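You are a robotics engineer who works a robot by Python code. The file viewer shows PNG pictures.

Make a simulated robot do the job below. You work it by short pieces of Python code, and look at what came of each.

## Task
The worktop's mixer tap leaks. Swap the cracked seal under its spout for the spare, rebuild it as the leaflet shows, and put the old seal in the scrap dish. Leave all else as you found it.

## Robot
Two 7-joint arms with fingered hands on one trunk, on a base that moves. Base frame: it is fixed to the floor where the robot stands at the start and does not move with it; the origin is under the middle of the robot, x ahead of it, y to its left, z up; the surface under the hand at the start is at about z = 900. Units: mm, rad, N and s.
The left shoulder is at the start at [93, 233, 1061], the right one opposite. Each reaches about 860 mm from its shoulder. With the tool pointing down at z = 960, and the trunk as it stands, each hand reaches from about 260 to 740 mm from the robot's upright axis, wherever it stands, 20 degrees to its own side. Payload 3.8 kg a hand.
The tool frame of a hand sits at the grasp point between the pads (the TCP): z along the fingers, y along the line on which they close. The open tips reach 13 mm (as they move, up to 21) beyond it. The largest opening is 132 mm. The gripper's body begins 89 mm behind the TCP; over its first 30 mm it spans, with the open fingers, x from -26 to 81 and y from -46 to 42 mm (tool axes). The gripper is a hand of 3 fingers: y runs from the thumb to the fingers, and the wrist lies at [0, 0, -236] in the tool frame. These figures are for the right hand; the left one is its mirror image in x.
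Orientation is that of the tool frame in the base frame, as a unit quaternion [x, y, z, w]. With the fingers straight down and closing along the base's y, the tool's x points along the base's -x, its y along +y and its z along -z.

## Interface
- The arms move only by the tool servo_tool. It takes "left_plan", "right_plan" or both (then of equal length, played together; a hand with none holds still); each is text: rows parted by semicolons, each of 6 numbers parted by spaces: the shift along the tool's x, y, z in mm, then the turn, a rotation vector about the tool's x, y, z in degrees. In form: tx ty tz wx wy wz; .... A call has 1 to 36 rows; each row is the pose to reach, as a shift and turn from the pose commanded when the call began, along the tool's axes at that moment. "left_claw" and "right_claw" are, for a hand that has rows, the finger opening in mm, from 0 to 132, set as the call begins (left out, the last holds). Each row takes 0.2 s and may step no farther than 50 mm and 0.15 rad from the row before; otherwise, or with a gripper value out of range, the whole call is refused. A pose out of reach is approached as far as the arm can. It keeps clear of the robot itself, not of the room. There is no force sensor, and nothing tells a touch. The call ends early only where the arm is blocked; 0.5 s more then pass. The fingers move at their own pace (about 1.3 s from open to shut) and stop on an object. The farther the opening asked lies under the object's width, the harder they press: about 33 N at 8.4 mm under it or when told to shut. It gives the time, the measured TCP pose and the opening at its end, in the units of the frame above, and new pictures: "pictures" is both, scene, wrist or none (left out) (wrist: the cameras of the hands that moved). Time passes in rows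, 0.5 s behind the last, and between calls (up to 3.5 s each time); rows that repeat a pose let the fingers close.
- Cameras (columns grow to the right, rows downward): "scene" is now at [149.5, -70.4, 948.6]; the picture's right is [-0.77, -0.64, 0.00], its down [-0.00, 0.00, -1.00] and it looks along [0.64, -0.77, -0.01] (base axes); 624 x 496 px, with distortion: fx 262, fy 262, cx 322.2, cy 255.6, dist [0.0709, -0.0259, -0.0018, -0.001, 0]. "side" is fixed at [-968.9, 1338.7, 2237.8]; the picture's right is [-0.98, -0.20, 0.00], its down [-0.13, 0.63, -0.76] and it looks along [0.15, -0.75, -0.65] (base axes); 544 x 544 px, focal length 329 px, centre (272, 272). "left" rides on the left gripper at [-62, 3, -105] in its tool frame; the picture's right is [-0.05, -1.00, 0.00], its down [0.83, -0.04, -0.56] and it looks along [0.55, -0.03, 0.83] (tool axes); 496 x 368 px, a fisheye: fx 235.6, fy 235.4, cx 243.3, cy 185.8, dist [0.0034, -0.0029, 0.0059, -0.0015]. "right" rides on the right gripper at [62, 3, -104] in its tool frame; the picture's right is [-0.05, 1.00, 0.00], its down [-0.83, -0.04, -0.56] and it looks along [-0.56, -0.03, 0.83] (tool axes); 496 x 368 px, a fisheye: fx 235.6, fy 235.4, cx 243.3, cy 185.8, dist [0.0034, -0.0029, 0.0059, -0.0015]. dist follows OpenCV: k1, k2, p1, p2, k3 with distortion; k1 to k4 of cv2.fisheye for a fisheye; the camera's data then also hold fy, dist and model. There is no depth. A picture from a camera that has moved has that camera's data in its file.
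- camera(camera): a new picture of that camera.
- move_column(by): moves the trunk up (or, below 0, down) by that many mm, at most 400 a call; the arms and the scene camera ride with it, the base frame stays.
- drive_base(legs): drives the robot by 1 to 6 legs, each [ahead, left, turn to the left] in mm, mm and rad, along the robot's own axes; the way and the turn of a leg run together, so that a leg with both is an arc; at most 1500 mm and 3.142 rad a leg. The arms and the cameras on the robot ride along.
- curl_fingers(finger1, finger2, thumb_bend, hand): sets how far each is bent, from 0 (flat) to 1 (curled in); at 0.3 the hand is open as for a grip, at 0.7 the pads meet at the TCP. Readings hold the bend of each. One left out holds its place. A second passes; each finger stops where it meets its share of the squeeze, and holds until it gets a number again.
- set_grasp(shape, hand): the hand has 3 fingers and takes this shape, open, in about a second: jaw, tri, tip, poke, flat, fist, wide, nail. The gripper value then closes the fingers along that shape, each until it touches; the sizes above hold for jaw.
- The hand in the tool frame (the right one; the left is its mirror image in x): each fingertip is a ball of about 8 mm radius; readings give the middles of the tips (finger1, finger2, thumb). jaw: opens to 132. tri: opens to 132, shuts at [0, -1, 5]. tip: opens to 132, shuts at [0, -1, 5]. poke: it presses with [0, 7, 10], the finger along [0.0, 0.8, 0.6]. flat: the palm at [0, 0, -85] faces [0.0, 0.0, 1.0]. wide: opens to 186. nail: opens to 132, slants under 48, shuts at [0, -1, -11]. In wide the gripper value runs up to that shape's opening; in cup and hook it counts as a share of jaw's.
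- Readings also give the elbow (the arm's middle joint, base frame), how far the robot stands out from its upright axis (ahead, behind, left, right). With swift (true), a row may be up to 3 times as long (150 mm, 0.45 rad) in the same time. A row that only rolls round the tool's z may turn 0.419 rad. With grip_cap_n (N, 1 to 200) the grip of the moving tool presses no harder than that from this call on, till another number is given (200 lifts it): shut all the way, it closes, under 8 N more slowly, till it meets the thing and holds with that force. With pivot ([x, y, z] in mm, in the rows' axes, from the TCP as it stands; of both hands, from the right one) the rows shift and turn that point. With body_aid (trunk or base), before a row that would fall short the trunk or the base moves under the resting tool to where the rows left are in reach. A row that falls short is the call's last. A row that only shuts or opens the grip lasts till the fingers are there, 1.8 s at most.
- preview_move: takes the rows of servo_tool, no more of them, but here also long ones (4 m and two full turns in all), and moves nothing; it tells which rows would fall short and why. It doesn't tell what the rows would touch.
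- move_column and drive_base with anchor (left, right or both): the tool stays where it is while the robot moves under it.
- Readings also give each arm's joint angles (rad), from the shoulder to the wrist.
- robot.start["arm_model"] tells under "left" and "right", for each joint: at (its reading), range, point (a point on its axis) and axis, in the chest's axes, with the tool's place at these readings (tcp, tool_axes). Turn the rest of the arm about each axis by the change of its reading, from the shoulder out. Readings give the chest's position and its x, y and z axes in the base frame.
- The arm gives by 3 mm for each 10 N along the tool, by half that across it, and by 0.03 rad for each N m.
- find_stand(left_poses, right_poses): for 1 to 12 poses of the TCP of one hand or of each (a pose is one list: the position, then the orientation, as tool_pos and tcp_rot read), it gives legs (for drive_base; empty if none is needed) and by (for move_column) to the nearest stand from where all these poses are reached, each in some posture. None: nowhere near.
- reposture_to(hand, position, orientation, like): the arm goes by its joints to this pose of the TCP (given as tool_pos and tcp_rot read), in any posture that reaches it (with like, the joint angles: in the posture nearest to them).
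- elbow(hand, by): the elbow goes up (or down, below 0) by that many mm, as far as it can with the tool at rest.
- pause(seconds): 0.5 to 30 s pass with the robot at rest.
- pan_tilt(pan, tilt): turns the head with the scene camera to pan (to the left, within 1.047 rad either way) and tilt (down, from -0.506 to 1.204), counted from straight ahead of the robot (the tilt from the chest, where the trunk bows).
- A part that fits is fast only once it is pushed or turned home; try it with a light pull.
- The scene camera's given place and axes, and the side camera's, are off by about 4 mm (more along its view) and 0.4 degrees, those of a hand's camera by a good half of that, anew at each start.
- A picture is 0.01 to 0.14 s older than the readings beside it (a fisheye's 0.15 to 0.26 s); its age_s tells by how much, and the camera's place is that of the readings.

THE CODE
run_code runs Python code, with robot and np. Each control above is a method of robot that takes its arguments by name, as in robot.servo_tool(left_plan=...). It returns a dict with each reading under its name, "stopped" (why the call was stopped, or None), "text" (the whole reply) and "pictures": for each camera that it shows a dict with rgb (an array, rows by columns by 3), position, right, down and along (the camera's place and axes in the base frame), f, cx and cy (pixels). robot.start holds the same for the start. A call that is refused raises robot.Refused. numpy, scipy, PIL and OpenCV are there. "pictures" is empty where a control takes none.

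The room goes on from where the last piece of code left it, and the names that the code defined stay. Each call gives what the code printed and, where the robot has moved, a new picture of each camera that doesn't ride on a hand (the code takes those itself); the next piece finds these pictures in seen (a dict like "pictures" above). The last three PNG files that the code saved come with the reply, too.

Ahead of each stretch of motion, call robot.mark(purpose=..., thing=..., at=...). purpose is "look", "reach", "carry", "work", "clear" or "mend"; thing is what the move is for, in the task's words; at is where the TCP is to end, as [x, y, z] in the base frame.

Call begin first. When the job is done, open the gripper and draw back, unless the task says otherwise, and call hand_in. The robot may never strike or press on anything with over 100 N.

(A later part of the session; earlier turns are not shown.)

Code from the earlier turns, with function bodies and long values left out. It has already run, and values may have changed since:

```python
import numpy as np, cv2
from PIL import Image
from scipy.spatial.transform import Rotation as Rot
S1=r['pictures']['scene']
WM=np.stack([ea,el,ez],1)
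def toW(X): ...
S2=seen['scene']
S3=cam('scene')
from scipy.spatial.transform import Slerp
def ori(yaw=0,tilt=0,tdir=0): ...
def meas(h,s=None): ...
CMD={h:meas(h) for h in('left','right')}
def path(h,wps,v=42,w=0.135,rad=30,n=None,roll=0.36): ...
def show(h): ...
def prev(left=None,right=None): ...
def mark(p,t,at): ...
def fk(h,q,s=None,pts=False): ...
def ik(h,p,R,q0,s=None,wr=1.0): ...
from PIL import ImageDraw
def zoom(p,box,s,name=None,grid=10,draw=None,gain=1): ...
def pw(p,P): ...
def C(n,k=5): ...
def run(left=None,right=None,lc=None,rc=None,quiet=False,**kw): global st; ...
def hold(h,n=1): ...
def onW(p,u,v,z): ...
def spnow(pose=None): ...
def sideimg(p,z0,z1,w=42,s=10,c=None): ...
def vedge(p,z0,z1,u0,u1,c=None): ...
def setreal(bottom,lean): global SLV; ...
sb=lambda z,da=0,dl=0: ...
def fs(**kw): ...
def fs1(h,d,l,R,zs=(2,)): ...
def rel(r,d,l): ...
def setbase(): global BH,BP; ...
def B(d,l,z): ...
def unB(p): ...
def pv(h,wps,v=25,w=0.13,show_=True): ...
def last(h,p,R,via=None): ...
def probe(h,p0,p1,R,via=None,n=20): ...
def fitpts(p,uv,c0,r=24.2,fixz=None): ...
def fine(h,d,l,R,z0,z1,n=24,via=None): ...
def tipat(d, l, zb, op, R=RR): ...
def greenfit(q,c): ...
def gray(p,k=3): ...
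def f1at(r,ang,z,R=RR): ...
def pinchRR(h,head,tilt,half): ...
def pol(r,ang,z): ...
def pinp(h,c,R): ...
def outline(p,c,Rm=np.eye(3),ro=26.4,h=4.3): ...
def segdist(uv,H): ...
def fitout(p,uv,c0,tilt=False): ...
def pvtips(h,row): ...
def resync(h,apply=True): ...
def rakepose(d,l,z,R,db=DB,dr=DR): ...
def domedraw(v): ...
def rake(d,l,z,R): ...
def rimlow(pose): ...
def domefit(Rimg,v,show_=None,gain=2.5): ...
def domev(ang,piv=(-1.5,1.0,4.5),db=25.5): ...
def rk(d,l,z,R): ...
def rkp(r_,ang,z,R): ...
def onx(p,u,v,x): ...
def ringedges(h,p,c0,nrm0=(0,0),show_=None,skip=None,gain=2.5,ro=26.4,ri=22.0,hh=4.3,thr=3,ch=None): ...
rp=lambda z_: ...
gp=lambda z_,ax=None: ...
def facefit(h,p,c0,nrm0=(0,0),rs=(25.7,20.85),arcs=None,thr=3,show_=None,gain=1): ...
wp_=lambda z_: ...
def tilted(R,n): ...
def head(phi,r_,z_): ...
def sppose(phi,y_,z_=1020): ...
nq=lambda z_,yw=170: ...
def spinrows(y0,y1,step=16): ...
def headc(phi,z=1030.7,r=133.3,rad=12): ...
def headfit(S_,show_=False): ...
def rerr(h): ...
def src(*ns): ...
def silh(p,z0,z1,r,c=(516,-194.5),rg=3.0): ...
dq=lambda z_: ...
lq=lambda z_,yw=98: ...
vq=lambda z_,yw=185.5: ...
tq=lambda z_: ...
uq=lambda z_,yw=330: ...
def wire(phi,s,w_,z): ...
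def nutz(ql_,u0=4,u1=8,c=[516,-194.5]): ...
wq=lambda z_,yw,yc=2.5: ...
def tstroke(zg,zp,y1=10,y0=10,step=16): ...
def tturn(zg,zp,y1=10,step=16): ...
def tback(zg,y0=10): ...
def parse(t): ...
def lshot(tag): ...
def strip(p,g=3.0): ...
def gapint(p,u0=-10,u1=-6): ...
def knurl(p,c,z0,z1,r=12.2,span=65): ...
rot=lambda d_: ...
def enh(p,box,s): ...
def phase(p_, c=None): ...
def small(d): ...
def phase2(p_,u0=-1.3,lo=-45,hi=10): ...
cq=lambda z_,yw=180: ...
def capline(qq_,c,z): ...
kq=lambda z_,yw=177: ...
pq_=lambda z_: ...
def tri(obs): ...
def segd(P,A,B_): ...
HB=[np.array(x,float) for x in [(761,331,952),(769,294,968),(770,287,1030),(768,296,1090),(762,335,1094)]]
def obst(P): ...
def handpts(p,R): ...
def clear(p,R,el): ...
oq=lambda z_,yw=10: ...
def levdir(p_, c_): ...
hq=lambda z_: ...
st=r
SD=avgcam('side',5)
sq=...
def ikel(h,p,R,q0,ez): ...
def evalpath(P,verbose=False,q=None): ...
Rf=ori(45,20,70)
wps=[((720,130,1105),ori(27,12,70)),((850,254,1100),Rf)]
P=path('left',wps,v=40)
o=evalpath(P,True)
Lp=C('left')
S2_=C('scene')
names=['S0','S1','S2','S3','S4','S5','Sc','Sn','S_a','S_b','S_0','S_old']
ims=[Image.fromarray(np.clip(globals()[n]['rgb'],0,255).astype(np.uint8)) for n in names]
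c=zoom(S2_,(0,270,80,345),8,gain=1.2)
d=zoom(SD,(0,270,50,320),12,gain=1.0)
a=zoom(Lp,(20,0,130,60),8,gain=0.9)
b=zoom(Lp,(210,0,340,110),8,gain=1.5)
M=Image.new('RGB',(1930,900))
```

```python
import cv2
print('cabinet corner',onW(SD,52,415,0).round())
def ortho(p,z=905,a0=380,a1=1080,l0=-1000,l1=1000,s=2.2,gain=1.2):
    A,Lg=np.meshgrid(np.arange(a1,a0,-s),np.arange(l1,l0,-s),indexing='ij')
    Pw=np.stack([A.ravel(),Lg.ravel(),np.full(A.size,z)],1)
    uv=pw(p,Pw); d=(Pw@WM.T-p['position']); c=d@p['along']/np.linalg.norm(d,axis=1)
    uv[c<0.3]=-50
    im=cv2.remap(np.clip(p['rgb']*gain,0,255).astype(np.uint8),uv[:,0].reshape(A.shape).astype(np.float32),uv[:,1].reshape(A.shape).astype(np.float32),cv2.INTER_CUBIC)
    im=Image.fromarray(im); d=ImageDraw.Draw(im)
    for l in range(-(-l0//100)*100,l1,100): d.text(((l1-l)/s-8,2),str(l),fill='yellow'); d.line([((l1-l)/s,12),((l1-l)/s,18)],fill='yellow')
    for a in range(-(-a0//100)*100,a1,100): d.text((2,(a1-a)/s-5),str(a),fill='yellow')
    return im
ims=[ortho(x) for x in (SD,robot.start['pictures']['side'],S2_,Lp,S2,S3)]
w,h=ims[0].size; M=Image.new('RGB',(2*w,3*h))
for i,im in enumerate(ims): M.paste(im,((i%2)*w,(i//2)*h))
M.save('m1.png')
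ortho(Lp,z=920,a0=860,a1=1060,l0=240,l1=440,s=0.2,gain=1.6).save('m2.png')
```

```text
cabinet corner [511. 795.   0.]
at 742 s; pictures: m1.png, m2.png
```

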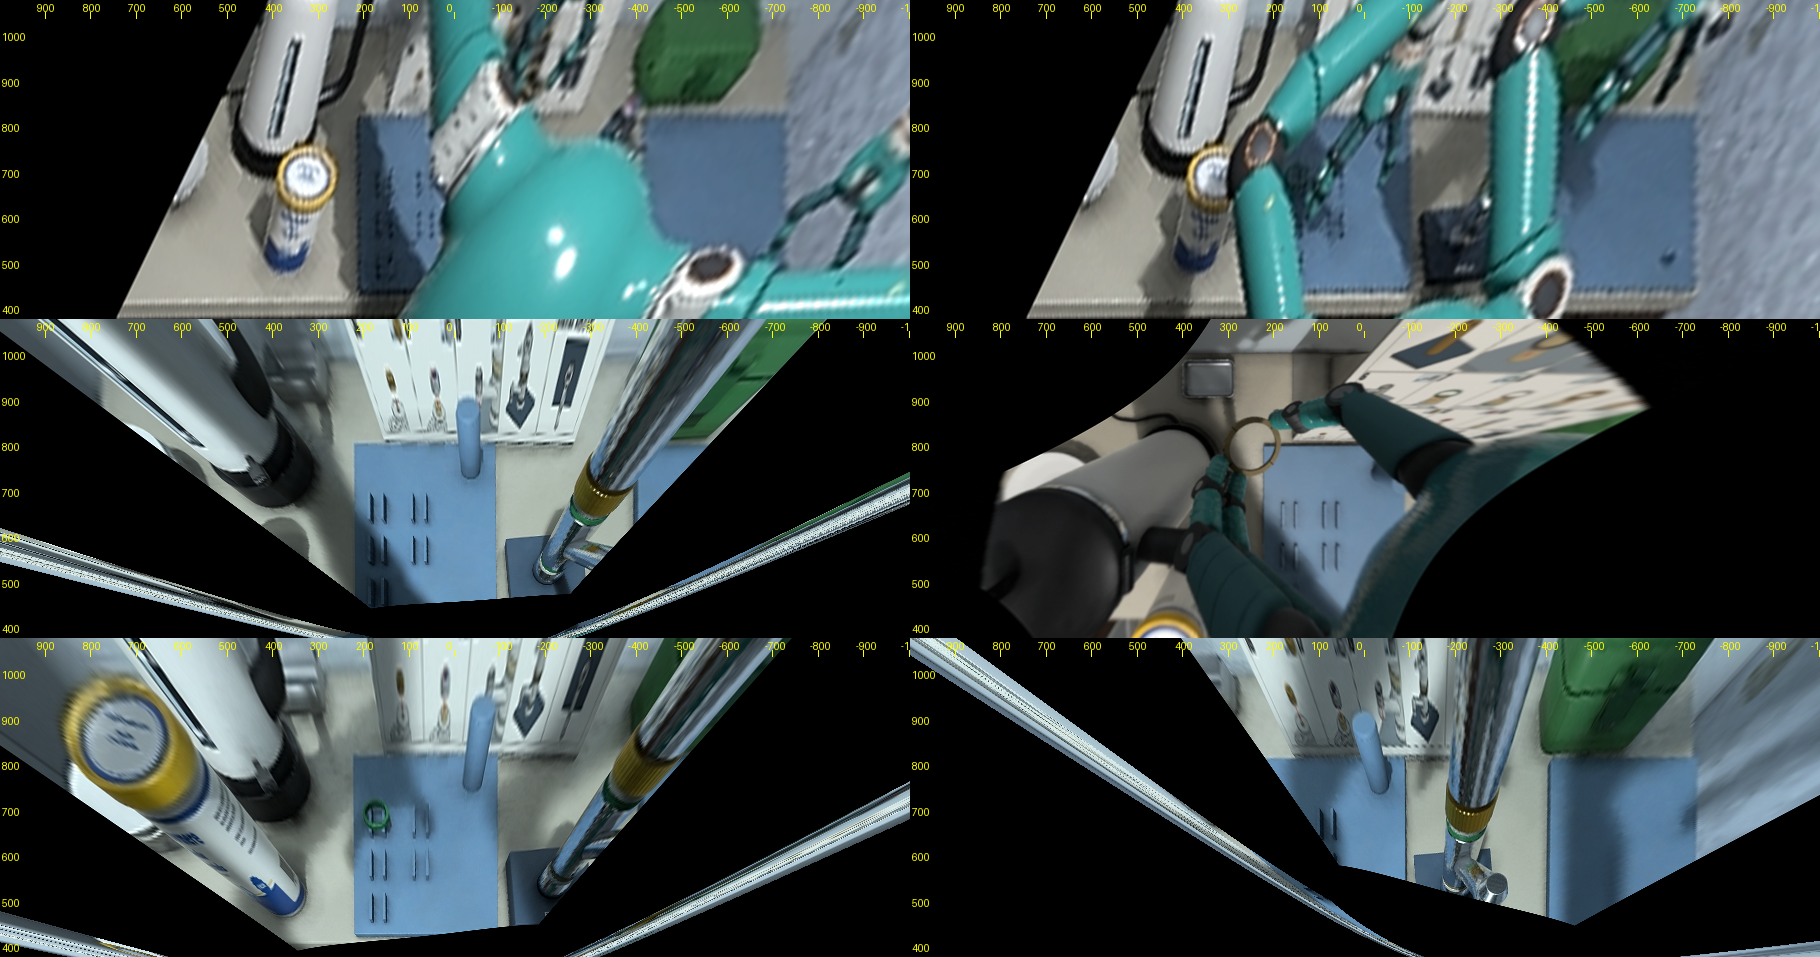

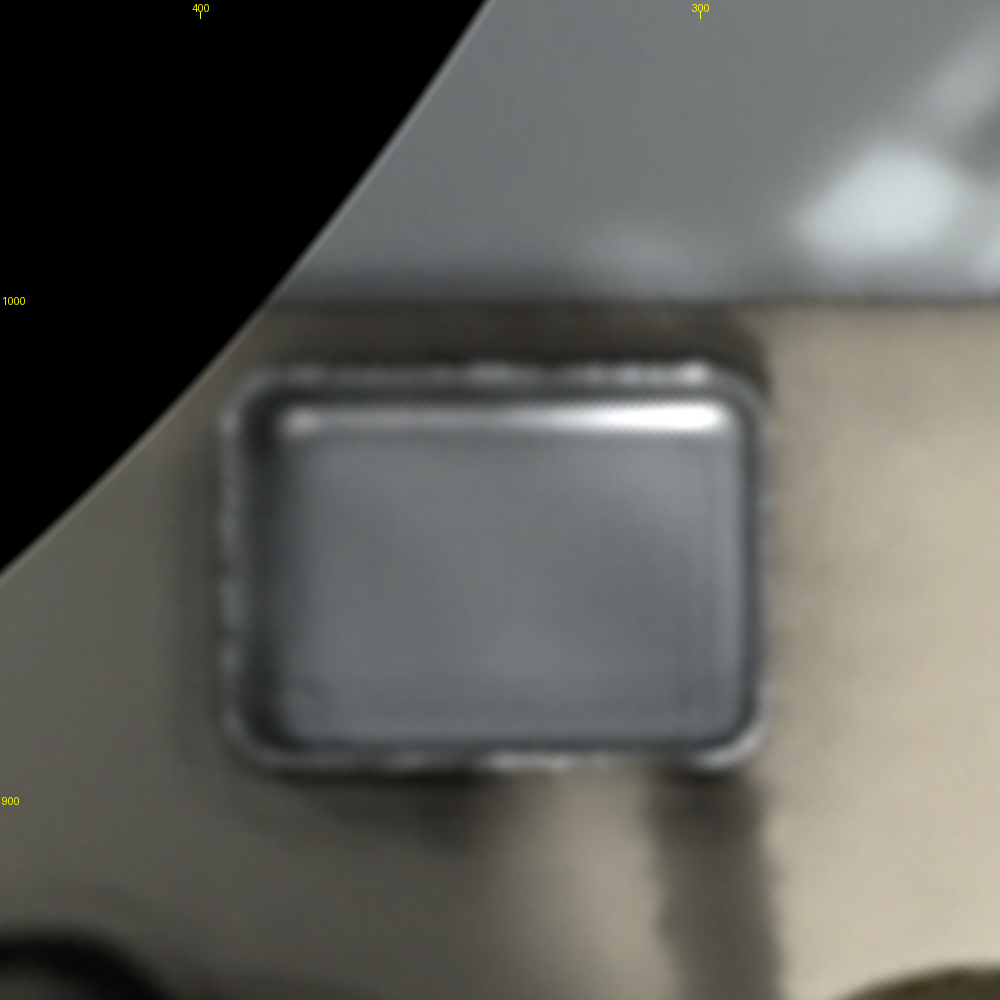

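```python
_ob=obst
def obst2(P):
    D=_ob(P); D[:,3]-=12; return D
def clear(p,R,el):
    P,r=handpts(p,R); w_=P[0]; F=w_+np.linspace(0,1,10)[:,None]*(el-w_)
    D=obst2(np.r_[P,F])-np.r_[r,np.linspace(40,52,10)][:,None]; return D.min(0)
t_=np.linspace(0,1,60)
RIM=np.array([[909+78*t,l,917] for t in t_ for l in(289,395)]+[[a,289+106*t,917] for t in t_ for a in(909,987)])
def dishclear(p,R,op=0):
    pts=[];rad=[]
    for x,y in((12,1),(-12,1),(0,-1)):
        for s in np.linspace(0,1,5):
            pts.append((x,y*(31+op+13*s),5-21*s)); rad.append(8.5+2.5*s)
    for th in np.linspace(0,2*np.pi,24,endpoint=False): pts.append((25*np.cos(th),1+25*np.sin(th),5)); rad.append(2)
    Q=p+np.array(pts)@R.T; rad=np.array(rad)
    d=np.linalg.norm(Q[:,None]-RIM[None],axis=2).min(1)-rad-2
    return d.min(),(Q[:,2]-rad-903).min()
qn=np.array(st['left_joint angles']); res=[]
for yaw in(0,15,30,45):
  for tilt in(20,25,30):
    for tdir in(40,50,60,70):
        R=ori(yaw,tilt,tdir); c=np.array([946,339,925.]); p=c-R@np.array([0,1,5.])
        q=qn
        for s in(.33,.66,1): q,e=ik('left',CMD['left'][0]*(1-s)+s*p,Slerp([0,1],Rot.from_matrix([CMD['left'][1],R]))(s).as_matrix(),q)
        el=fk('left',q,pts=True)[2][3]; cl=clear(p,R,el)
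        res.append((cl[:4].min(),yaw,tilt,tdir,cl[:4].round(),round(e,1),el.round(),np.round(dishclear(p,R,4),1),q[3].round(2)))
for r_ in sorted(res,key=lambda x:-x[0])[:16]: print(r_[1:])
```

```text
(30, 25, 50, array([17., 22., 73., 19.]), np.float64(0.0), array([ 592.,  320., 1191.]), array([2.1, 8.3]), np.float64(0.86))
(45, 25, 50, array([17., 22., 73., 19.]), np.float64(0.0), array([ 592.,  320., 1191.]), array([-4. ,  9.5]), np.float64(0.86))
(30, 30, 60, array([16., 34., 46., 16.]), np.float64(0.0), array([ 600.,  303., 1184.]), array([-0.4,  4.5]), np.float64(0.83))
(45, 20, 50, array([19., 22., 83., 16.]), np.float64(0.0), array([ 598.,  306., 1185.]), array([-3.6, 10.4]), np.float64(0.71))
(45, 30, 60, array([16., 33., 46., 17.]), np.float64(0.0), array([ 600.,  303., 1183.]), array([-2.4,  7.5]), np.float64(0.83))
(0, 25, 40, array([17., 15., 89., 16.]), np.float64(0.0), array([ 582.,  338., 1202.]), array([-3.1,  3.7]), np.float64(0.96))
(15, 25, 40, array([17., 15., 89., 19.]), np.float64(0.0), array([ 582.,  338., 1201.]), array([0.5, 7.1]), np.float64(0.96))
(45, 25, 60, array([18., 32., 58., 15.]), np.float64(0.0), array([ 603.,  295., 1181.]), array([-2.2,  9.4]), np.float64(0.72))
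(30, 25, 40, array([16., 15., 89., 26.]), np.float64(0.0), array([ 582.,  338., 1201.]), array([0.9, 9.5]), np.float64(0.96))
(45, 25, 40, array([16., 15., 89., 23.]), np.float64(0.0), array([ 582.,  338., 1200.]), array([-4.7,  7.2]), np.float64(0.95))
(30, 20, 40, array([21., 14., 96., 17.]), np.float64(0.0), array([ 590.,  324., 1192.]), array([ 1. , 11.4]), np.float64(0.8))
(45, 20, 40, array([21., 14., 96., 19.]), np.float64(0.0), array([ 590.,  324., 1191.]), array([-4.6,  8.4]), np.float64(0.8))
(45, 20, 60, array([20., 32., 71., 13.]), np.float64(0.0), array([ 608.,  280., 1178.]), array([-2.1, 10.3]), np.float64(0.56))
(0, 30, 50, array([13., 24., 64., 15.]), np.float64(0.0), array([ 588.,  327., 1197.]), array([-7.8, -0.3]), np.float64(0.98))
(15, 30, 50, array([13., 24., 64., 19.]), np.float64(0.0), array([ 588.,  327., 1196.]), array([-3.5,  3.2]), np.float64(0.98))
(30, 30, 50, array([13., 24., 64., 27.]), np.float64(0.0), array([ 588.,  327., 1195.]), array([2.1, 7.3]), np.float64(0.98))
at 742 s; pictures: none, as the robot has not moved
```

```python
th=np.linspace(0,2*np.pi,60)
cir=lambda r,z:np.stack([755+r*np.cos(th),405+r*np.sin(th),np.full(60,z)],1)
hb=np.concatenate([HB[i]+np.linspace(0,1,10)[:,None]*(HB[i+1]-HB[i]) for i in range(4)])
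dr=[(cir(66,1120),'red'),(cir(92,900),'red'),(cir(82,936),'orange'),(hb,'cyan'),(RIM[::4],'lime'),(np.array([[755,405,1132]]),'yellow')]
zoom(S2_,(10,160,240,350),7,'s.png',draw=dr,gain=1.4)
zoom(Lp,(0,0,340,260),5,'l.png',grid=20,draw=dr,gain=1.7)
```

```text
at 742 s; pictures: s.png, l.png
```

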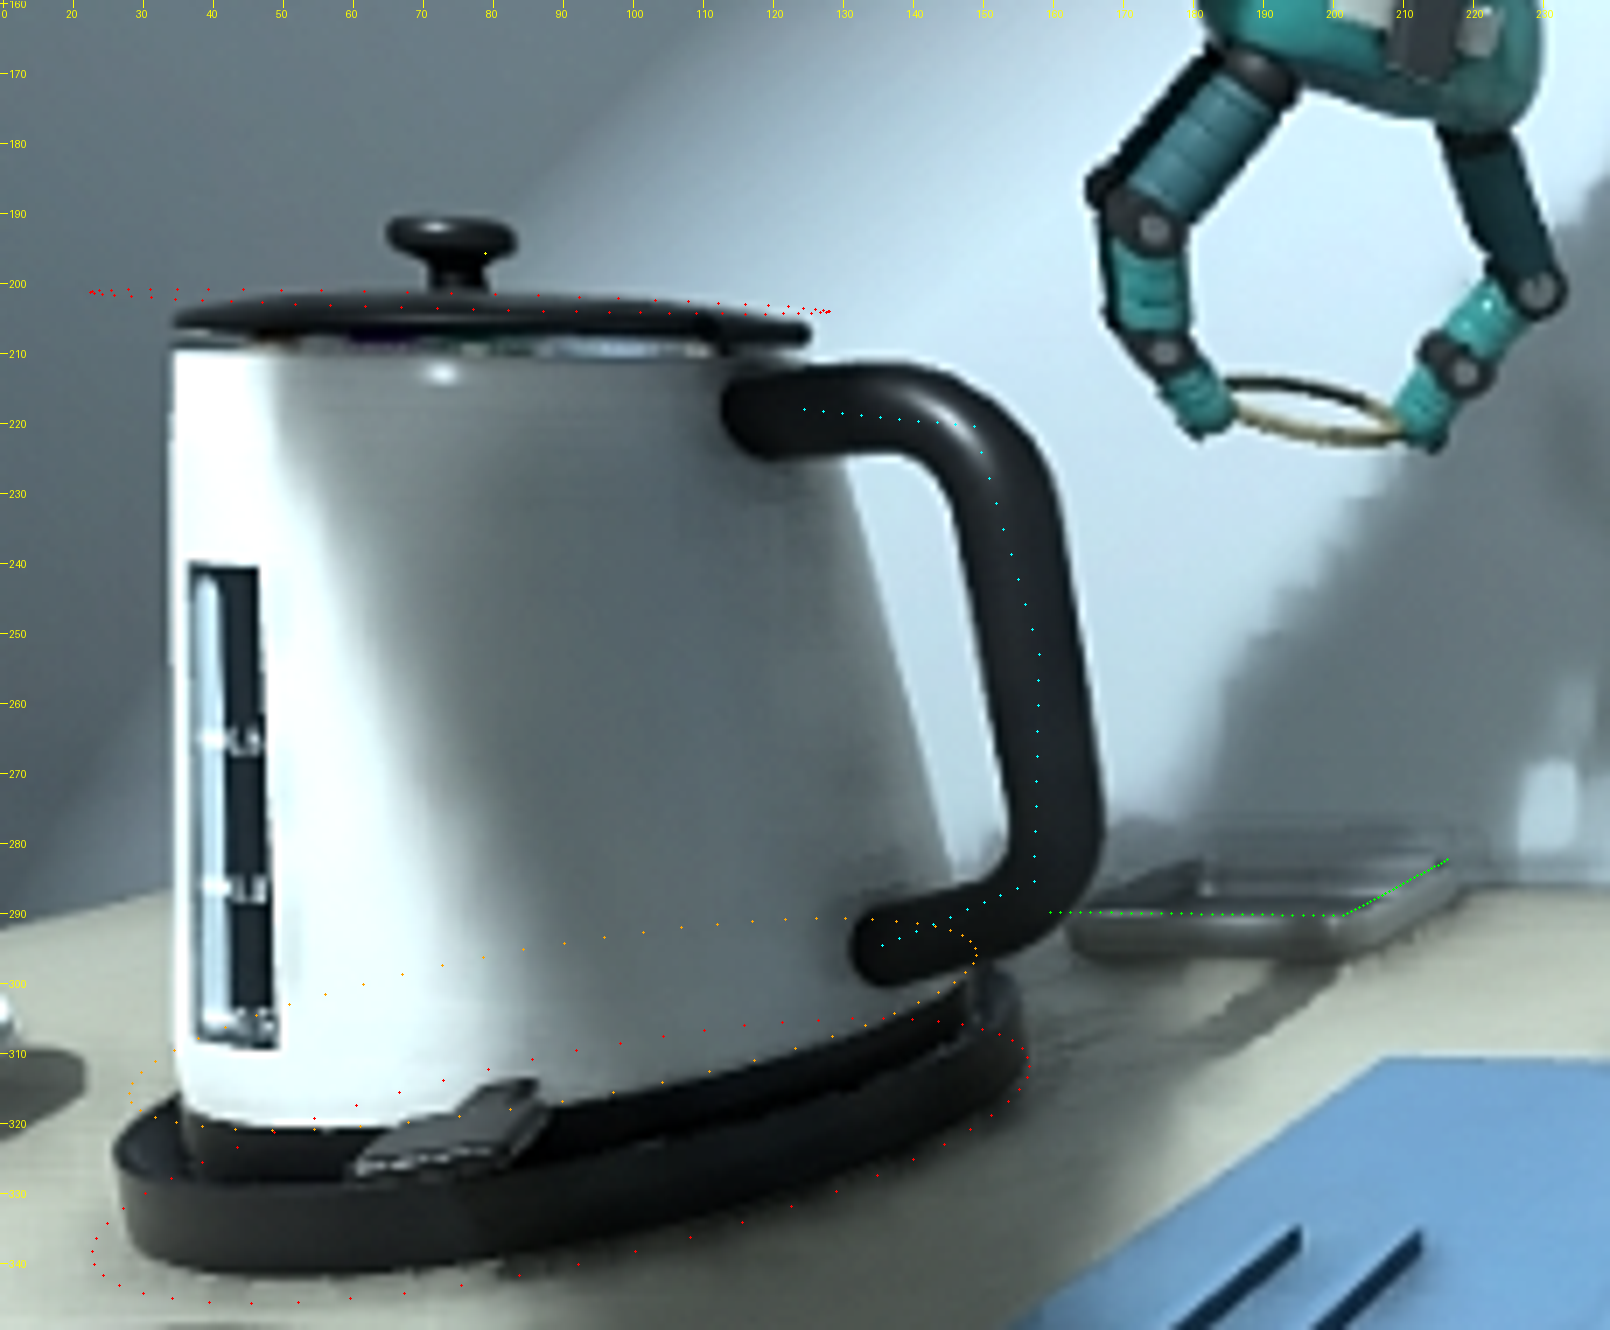

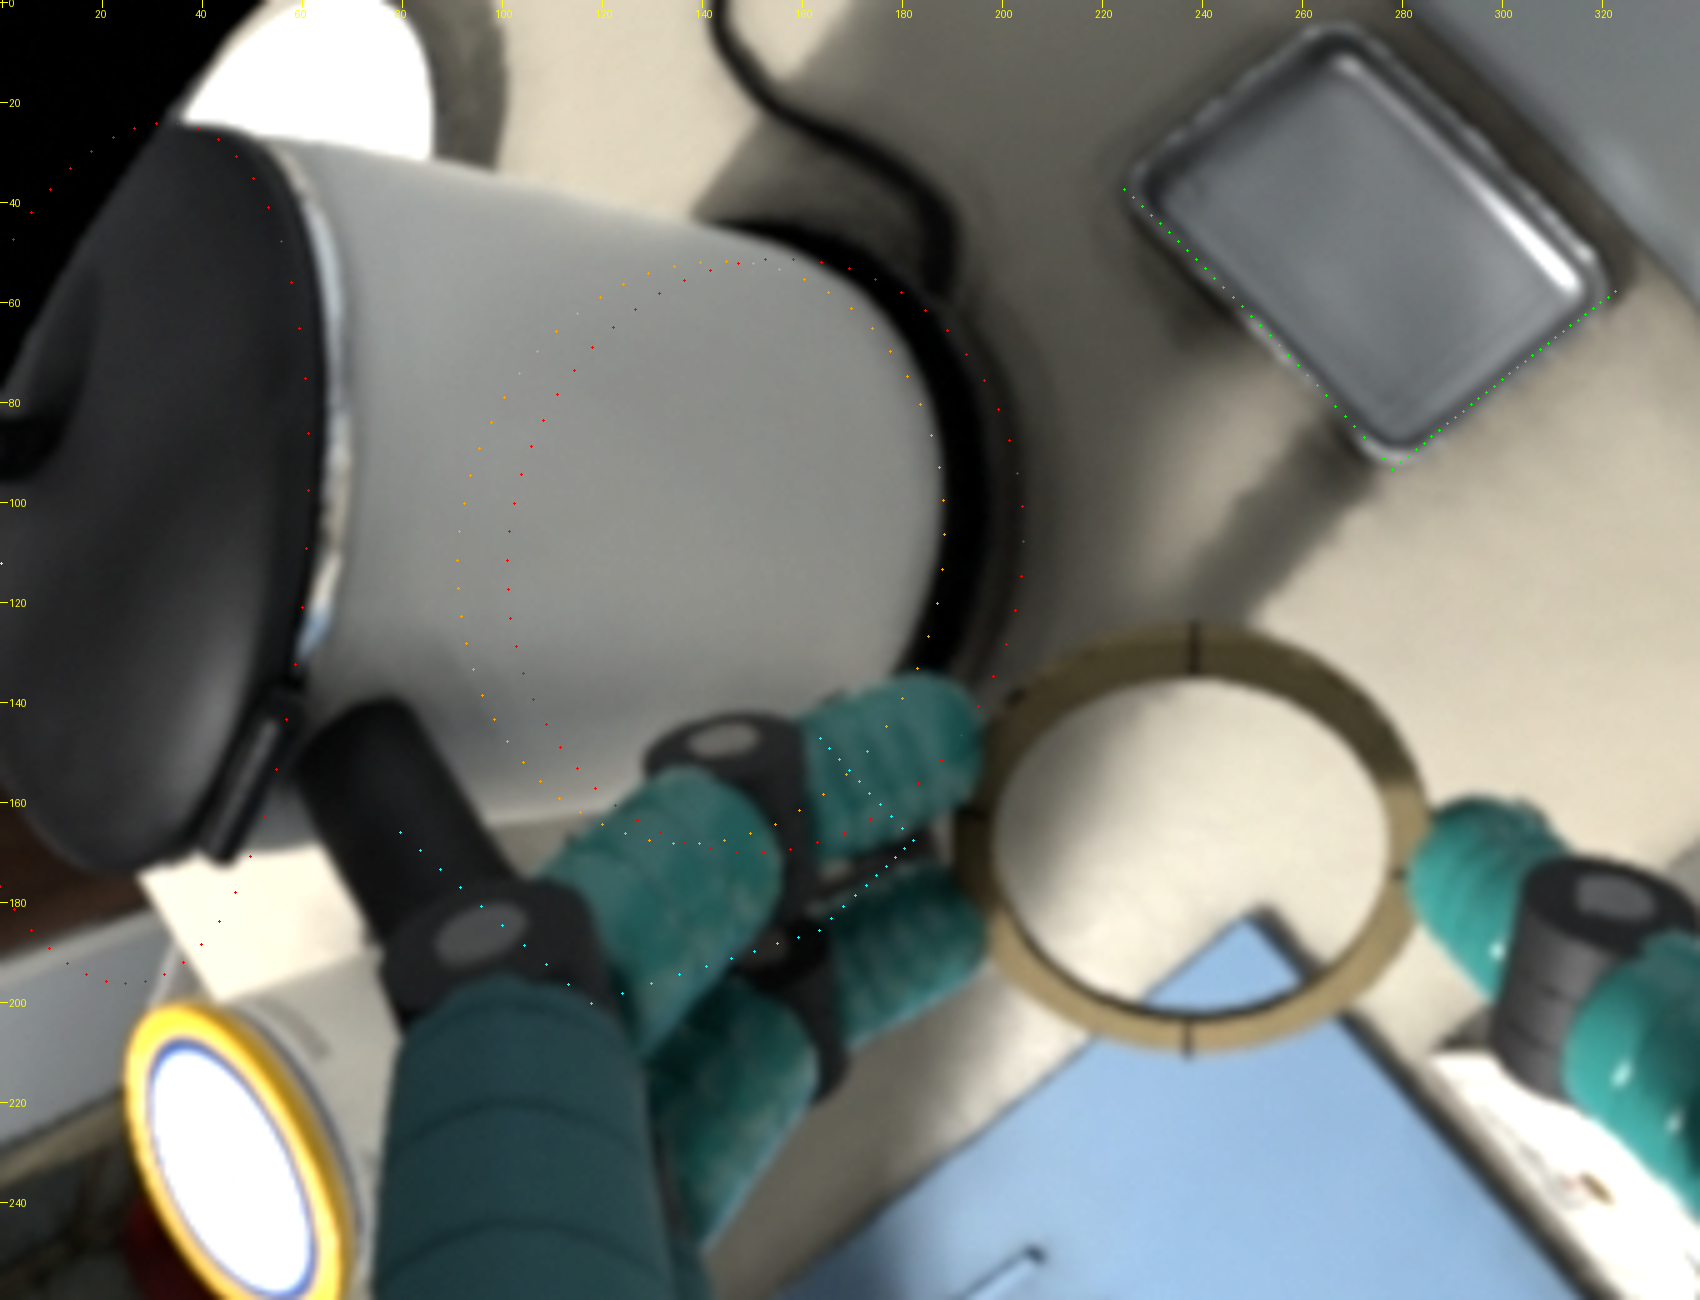

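```python
HB=[h+np.array([6,2,0]) for h in HB]
qe,_=ikel('left',*CMD['left'],qn,1262+55); print(qe.round(2),fk('left',qe,pts=True)[2][3].round())
res=[]
for yaw,tilt,tdir in((20,25,45),(25,25,45),(25,25,50),(30,25,50),(25,23,45),(20,27,45),(25,27,50)):
    R=ori(yaw,tilt,tdir); best=None
    for da in range(942,953,2):
        for dl in range(333,348,2):
            c=np.array([da,dl,924.]); p=c-R@np.array([0,1,5.]); d=dishclear(p,R,4)
            if best is None or d[0]>best[0][0]: best=(d,c,p)
    d,c,p=best
    P=path('left',[((915,308,1020),R),(p+[-2,-2,30],R),(p,R)],v=35)
    for q_ in(qn,qe):
        o=evalpath(P,q=q_); print(yaw,tilt,tdir,c,np.round(d,1),o[:,:4].min(0).round(),o[-1,:4].round(),o[:,5].max().round(1))
```

```text
[ 2.07  1.69 -2.03  1.26 -1.52  1.64 -0.19] [ 562.  325. 1317.]
20 25 45 [950. 347. 924.] [5.1 6.1] [14. 15. 40. 13.] [14. 15. 86. 13.] 0.0
20 25 45 [950. 347. 924.] [5.1 6.1] [27. 37. 40. 13.] [32. 38. 86. 13.] 0.0
25 25 45 [952. 347. 924.] [7.1 7.3] [14. 15. 41. 14.] [14. 15. 85. 14.] 0.0
25 25 45 [952. 347. 924.] [7.1 7.3] [27. 37. 41. 14.] [32. 38. 85. 14.] 0.0
25 25 50 [950. 347. 924.] [6.  6.1] [15. 19. 40. 12.] [15. 19. 78. 12.] 0.0
25 25 50 [950. 347. 924.] [6.  6.1] [27. 38. 40. 12.] [33. 43. 78. 12.] 0.0
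30 25 50 [952. 347. 924.] [5.9 7.3] [15. 19. 41. 13.] [15. 19. 77. 13.] 0.0
30 25 50 [952. 347. 924.] [5.9 7.3] [27. 38. 41. 13.] [33. 43. 77. 13.] 0.0
25 23 45 [952. 347. 924.] [7.8 7.7] [16. 15. 41. 11.] [16. 15. 88. 11.] 0.0
25 23 45 [952. 347. 924.] [7.8 7.7] [27. 36. 41. 11.] [33. 37. 88. 11.] 0.0
20 27 45 [948. 347. 924.] [4.4 5.6] [13. 15. 40. 19.] [13. 15. 84. 19.] 0.0
20 27 45 [948. 347. 924.] [4.4 5.6] [27. 37. 40. 19.] [30. 38. 84. 19.] 0.0
25 27 50 [948. 347. 924.] [5.2 5.6] [13. 19. 40. 17.] [13. 19. 75. 17.] 0.0
25 27 50 [948. 347. 924.] [5.2 5.6] [27. 38. 40. 17.] [32. 43. 75. 17.] 0.0
at 742 s; pictures: none, as the robot has not moved
```

```python
Rf=ori(25,28,45); cF=np.array([949,345,924.]); pF=cF-Rf@np.array([0,1,5.]); print(pF.round(1),np.round(dishclear(pF,Rf,4),1))
mark('carry','old seal',pF)
st=robot.elbow(hand='left',by=55); print(st['stopped']); show('left')
P=path('left',[((915,308,1020),Rf),(pF+[-3,-3,28],Rf,28)],v=35)
o=evalpath(P,True); prev(left=P)
```

```text
[947.8 342.5 928.3] [4.8 6.7]
None
left pos [ 849.3  253.2 1099.7] err [-0.7 -0.8 -0.3] rot err(W,deg) [-0.13 -0.04 -0.18] open 45.2 jaw 
   tips [[-11.2, 30.9, 5.3], [12.1, 30.7, 5.1], [0.3, -30.7, 3.7]] J [2.04, 1.681, -2.018, 1.258, -1.518, 1.632, -0.185] elbow [ 561.  324. 1320.]
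0 [ 858.  260. 1091.] [ 2.02  1.68 -2.03  1.26 -1.54  1.59 -0.22] 0.0 [ 562.  328. 1316.] [ 27.  55.  44.  98. 224.]
1 [ 875.  275. 1070.] [ 1.97  1.69 -2.05  1.26 -1.57  1.48 -0.31] 0.0 [ 563.  332. 1310.] [ 29.  43.  40.  85. 224.]
2 [ 892.  289. 1048.] [ 1.92  1.7  -2.07  1.25 -1.59  1.36 -0.39] 0.0 [ 563.  335. 1303.] [ 37.  37.  45.  72. 227.]
3 [ 909.  303. 1026.] [ 1.86  1.7  -2.09  1.24 -1.61  1.23 -0.47] 0.0 [ 564.  337. 1297.] [ 56.  36.  57.  59. 220.]
4 [ 921.  315. 1006.] [ 1.79  1.68 -2.11  1.19 -1.58  1.14 -0.52] 0.0 [ 570.  332. 1290.] [ 55.  39.  73.  49. 210.]
5 [931. 325. 986.] [ 1.72  1.64 -2.11  1.12 -1.53  1.06 -0.56] 0.0 [ 577.  323. 1282.] [ 57.  42.  81.  39. 200.]
6 [941. 335. 965.] [ 1.63  1.6  -2.11  1.03 -1.46  1.   -0.6 ] 0.0 [ 585.  314. 1270.] [ 57.  46.  83.  29. 189.]
7 [945. 339. 956.] [ 1.59  1.57 -2.11  0.99 -1.43  0.97 -0.63] 0.0 [ 588.  309. 1264.] [ 50.  48.  86.  25. 184.]
8 rows: every row is in reach
left fingertips at the last pose, as now bent (base frame): [[1013.0, 22.0, 962.0], [991.0, 21.0, 952.0], [1009.0, -39.0, 948.0]]
at 744 s; pictures: scene, side
```

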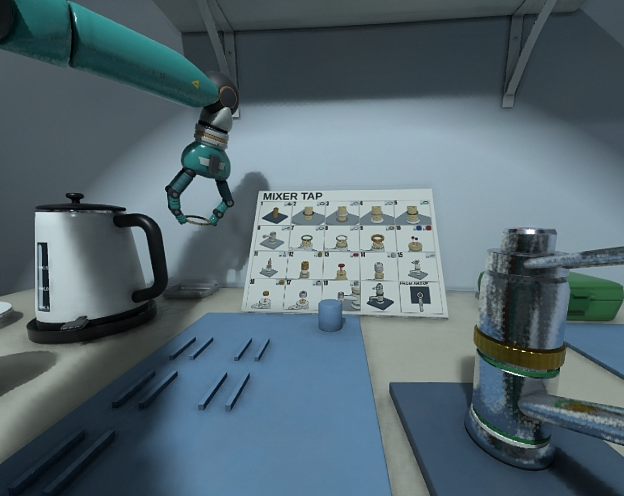

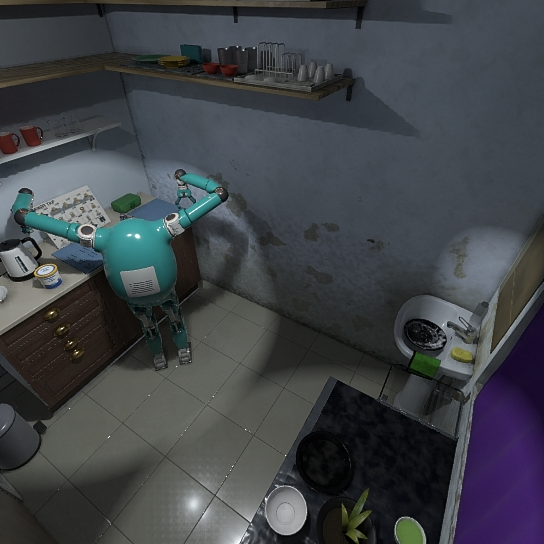

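```python
run(left=P)
Lp=C('left'); S3_=C('scene')
print(clear(*meas('left'),toW(st['left_elbow'])).round())
RM=np.r_[RIM[0:120:8],RIM[1:120:8],RIM[120::8],RIM[121::8]]
ringF=np.array([pF+Rf@np.array([26.5*np.cos(t),1+26.5*np.sin(t),5]) for t in th])
zoom(Lp,(100,60,400,330),5,'l.png',grid=20,draw=[(RM,'lime'),(ringF,'red')],gain=1.5)
zoom(S3_,(20,120,280,330),6,'s.png',draw=[(RM,'lime')],gain=1.4)
```

```text
t 746.4 rows 8
left pos [944.3 339.8 957.3] err [-0.5  0.3  1. ] rot err(W,deg) [0.12 0.   0.09] open 45.5 jaw 
   tips [[-11.2, 30.9, 5.3], [12.1, 30.7, 5.1], [0.3, -30.7, 3.7]] J [1.639, 1.59, -2.145, 1.005, -1.426, 0.969, -0.628] elbow [ 588.  307. 1267.]
[ 52.  47.  86.  26. 187.]
at 746 s; pictures: scene, side, l.png, s.png
```

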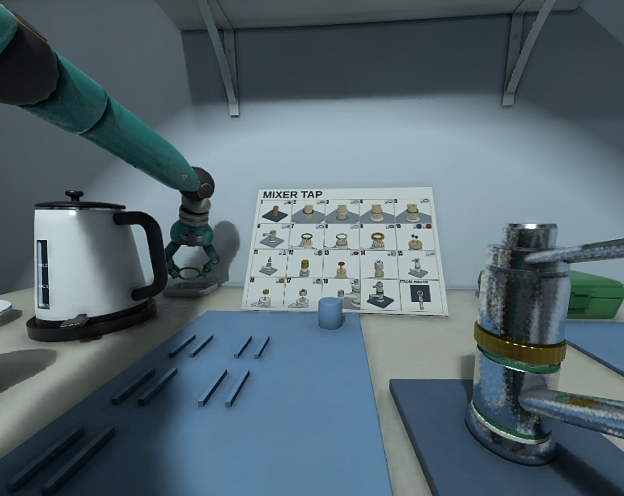

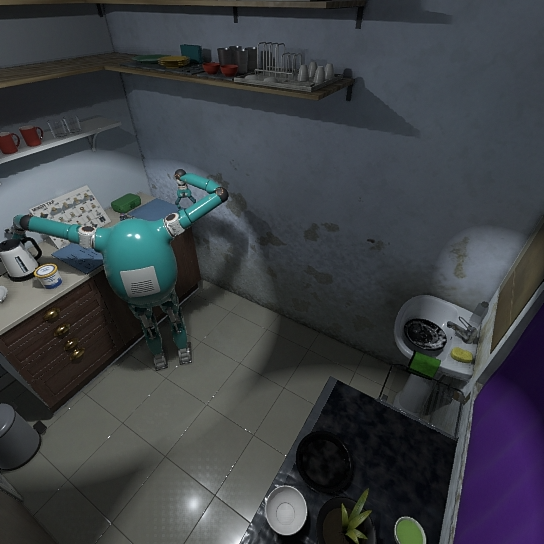

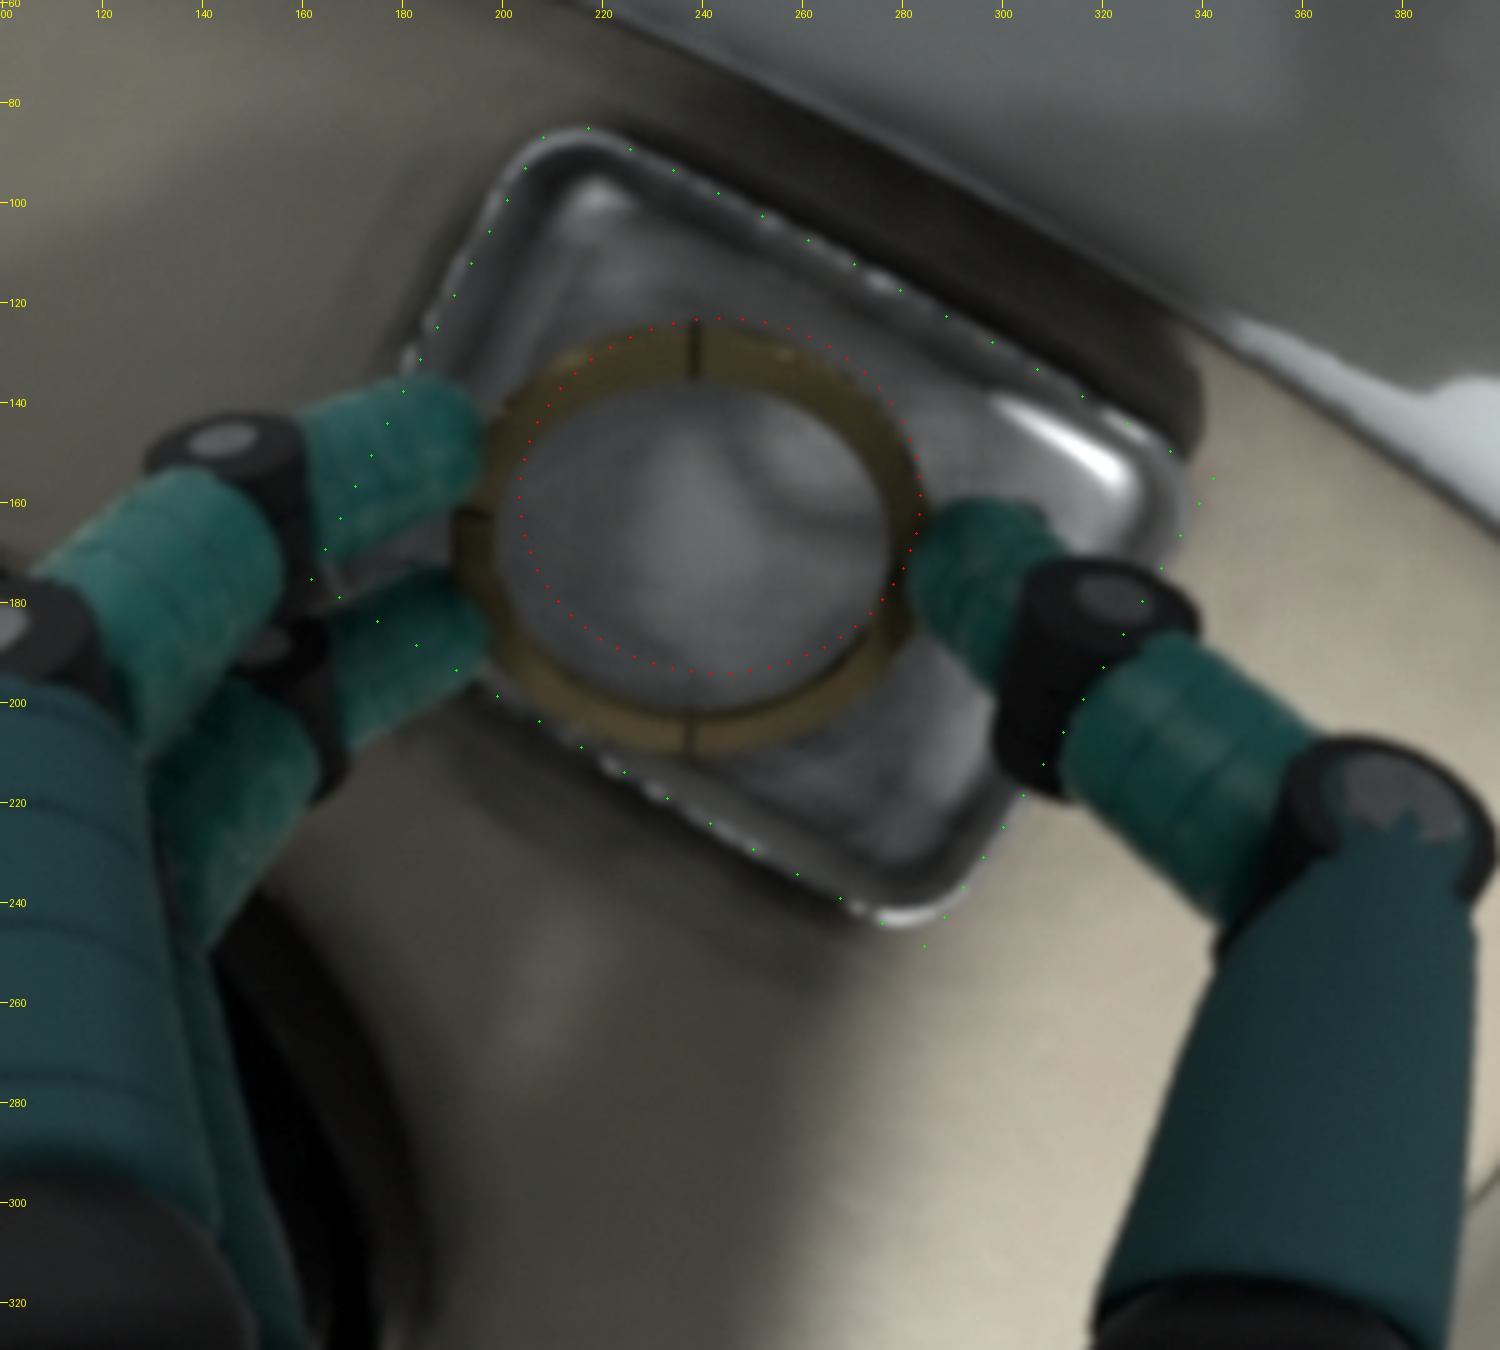

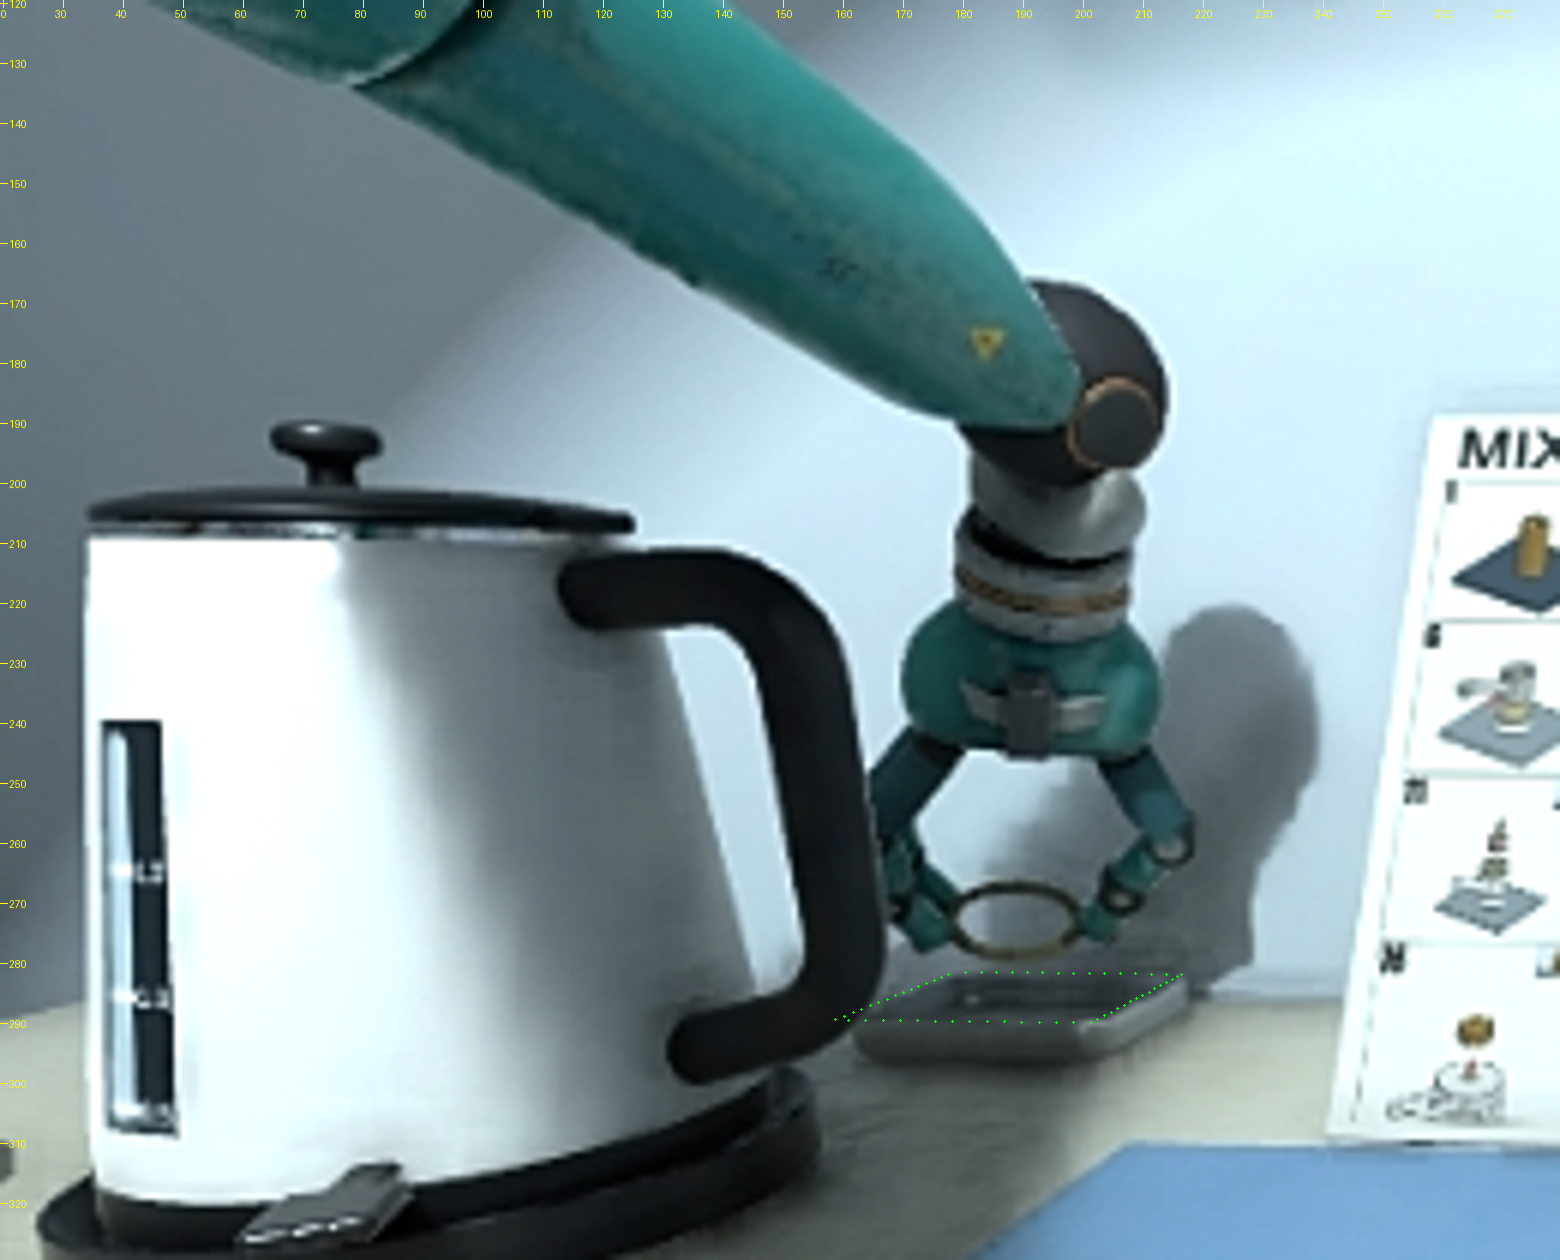

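```python
P=path('left',[(pF+[0.3,0,-2],Rf)],v=15); o=evalpath(P); print(o.min(0).round()); 
run(left=P)
mark('clear','old seal',(850,254,1100))
run(left=hold('left',2),lc=55)
Lp=C('left')
zoom(Lp,(100,40,400,310),5,'l.png',grid=20,draw=[(RM,'lime')],gain=1.5)
```

```text
[ 28.  39.  79.  22. 170.   0.]
t 747.5 rows 4
left pos [945.4 341.6 926.2] err [-2.7 -0.8 -0.1] rot err(W,deg) [0.12 0.   0.09] open 45.5 jaw 
   tips [[-11.2, 30.9, 5.3], [12.1, 30.7, 5.1], [0.3, -30.7, 3.7]] J [1.546, 1.548, -2.138, 0.967, -1.382, 0.902, -0.628] elbow [ 597.  300. 1250.]
t 748.7 rows 2
left pos [945.4 341.7 926.4] err [-2.7 -0.8  0.1] rot err(W,deg) [0.12 0.   0.09] open 54.6 jaw 
   tips [[-12.3, 35.5, 4.3], [12.7, 34.9, 4.8], [-0.3, -36.3, 4.2]] J [1.548, 1.548, -2.138, 0.967, -1.382, 0.902, -0.628] elbow [ 597.  300. 1250.]
at 749 s; pictures: scene, side, l.png
```

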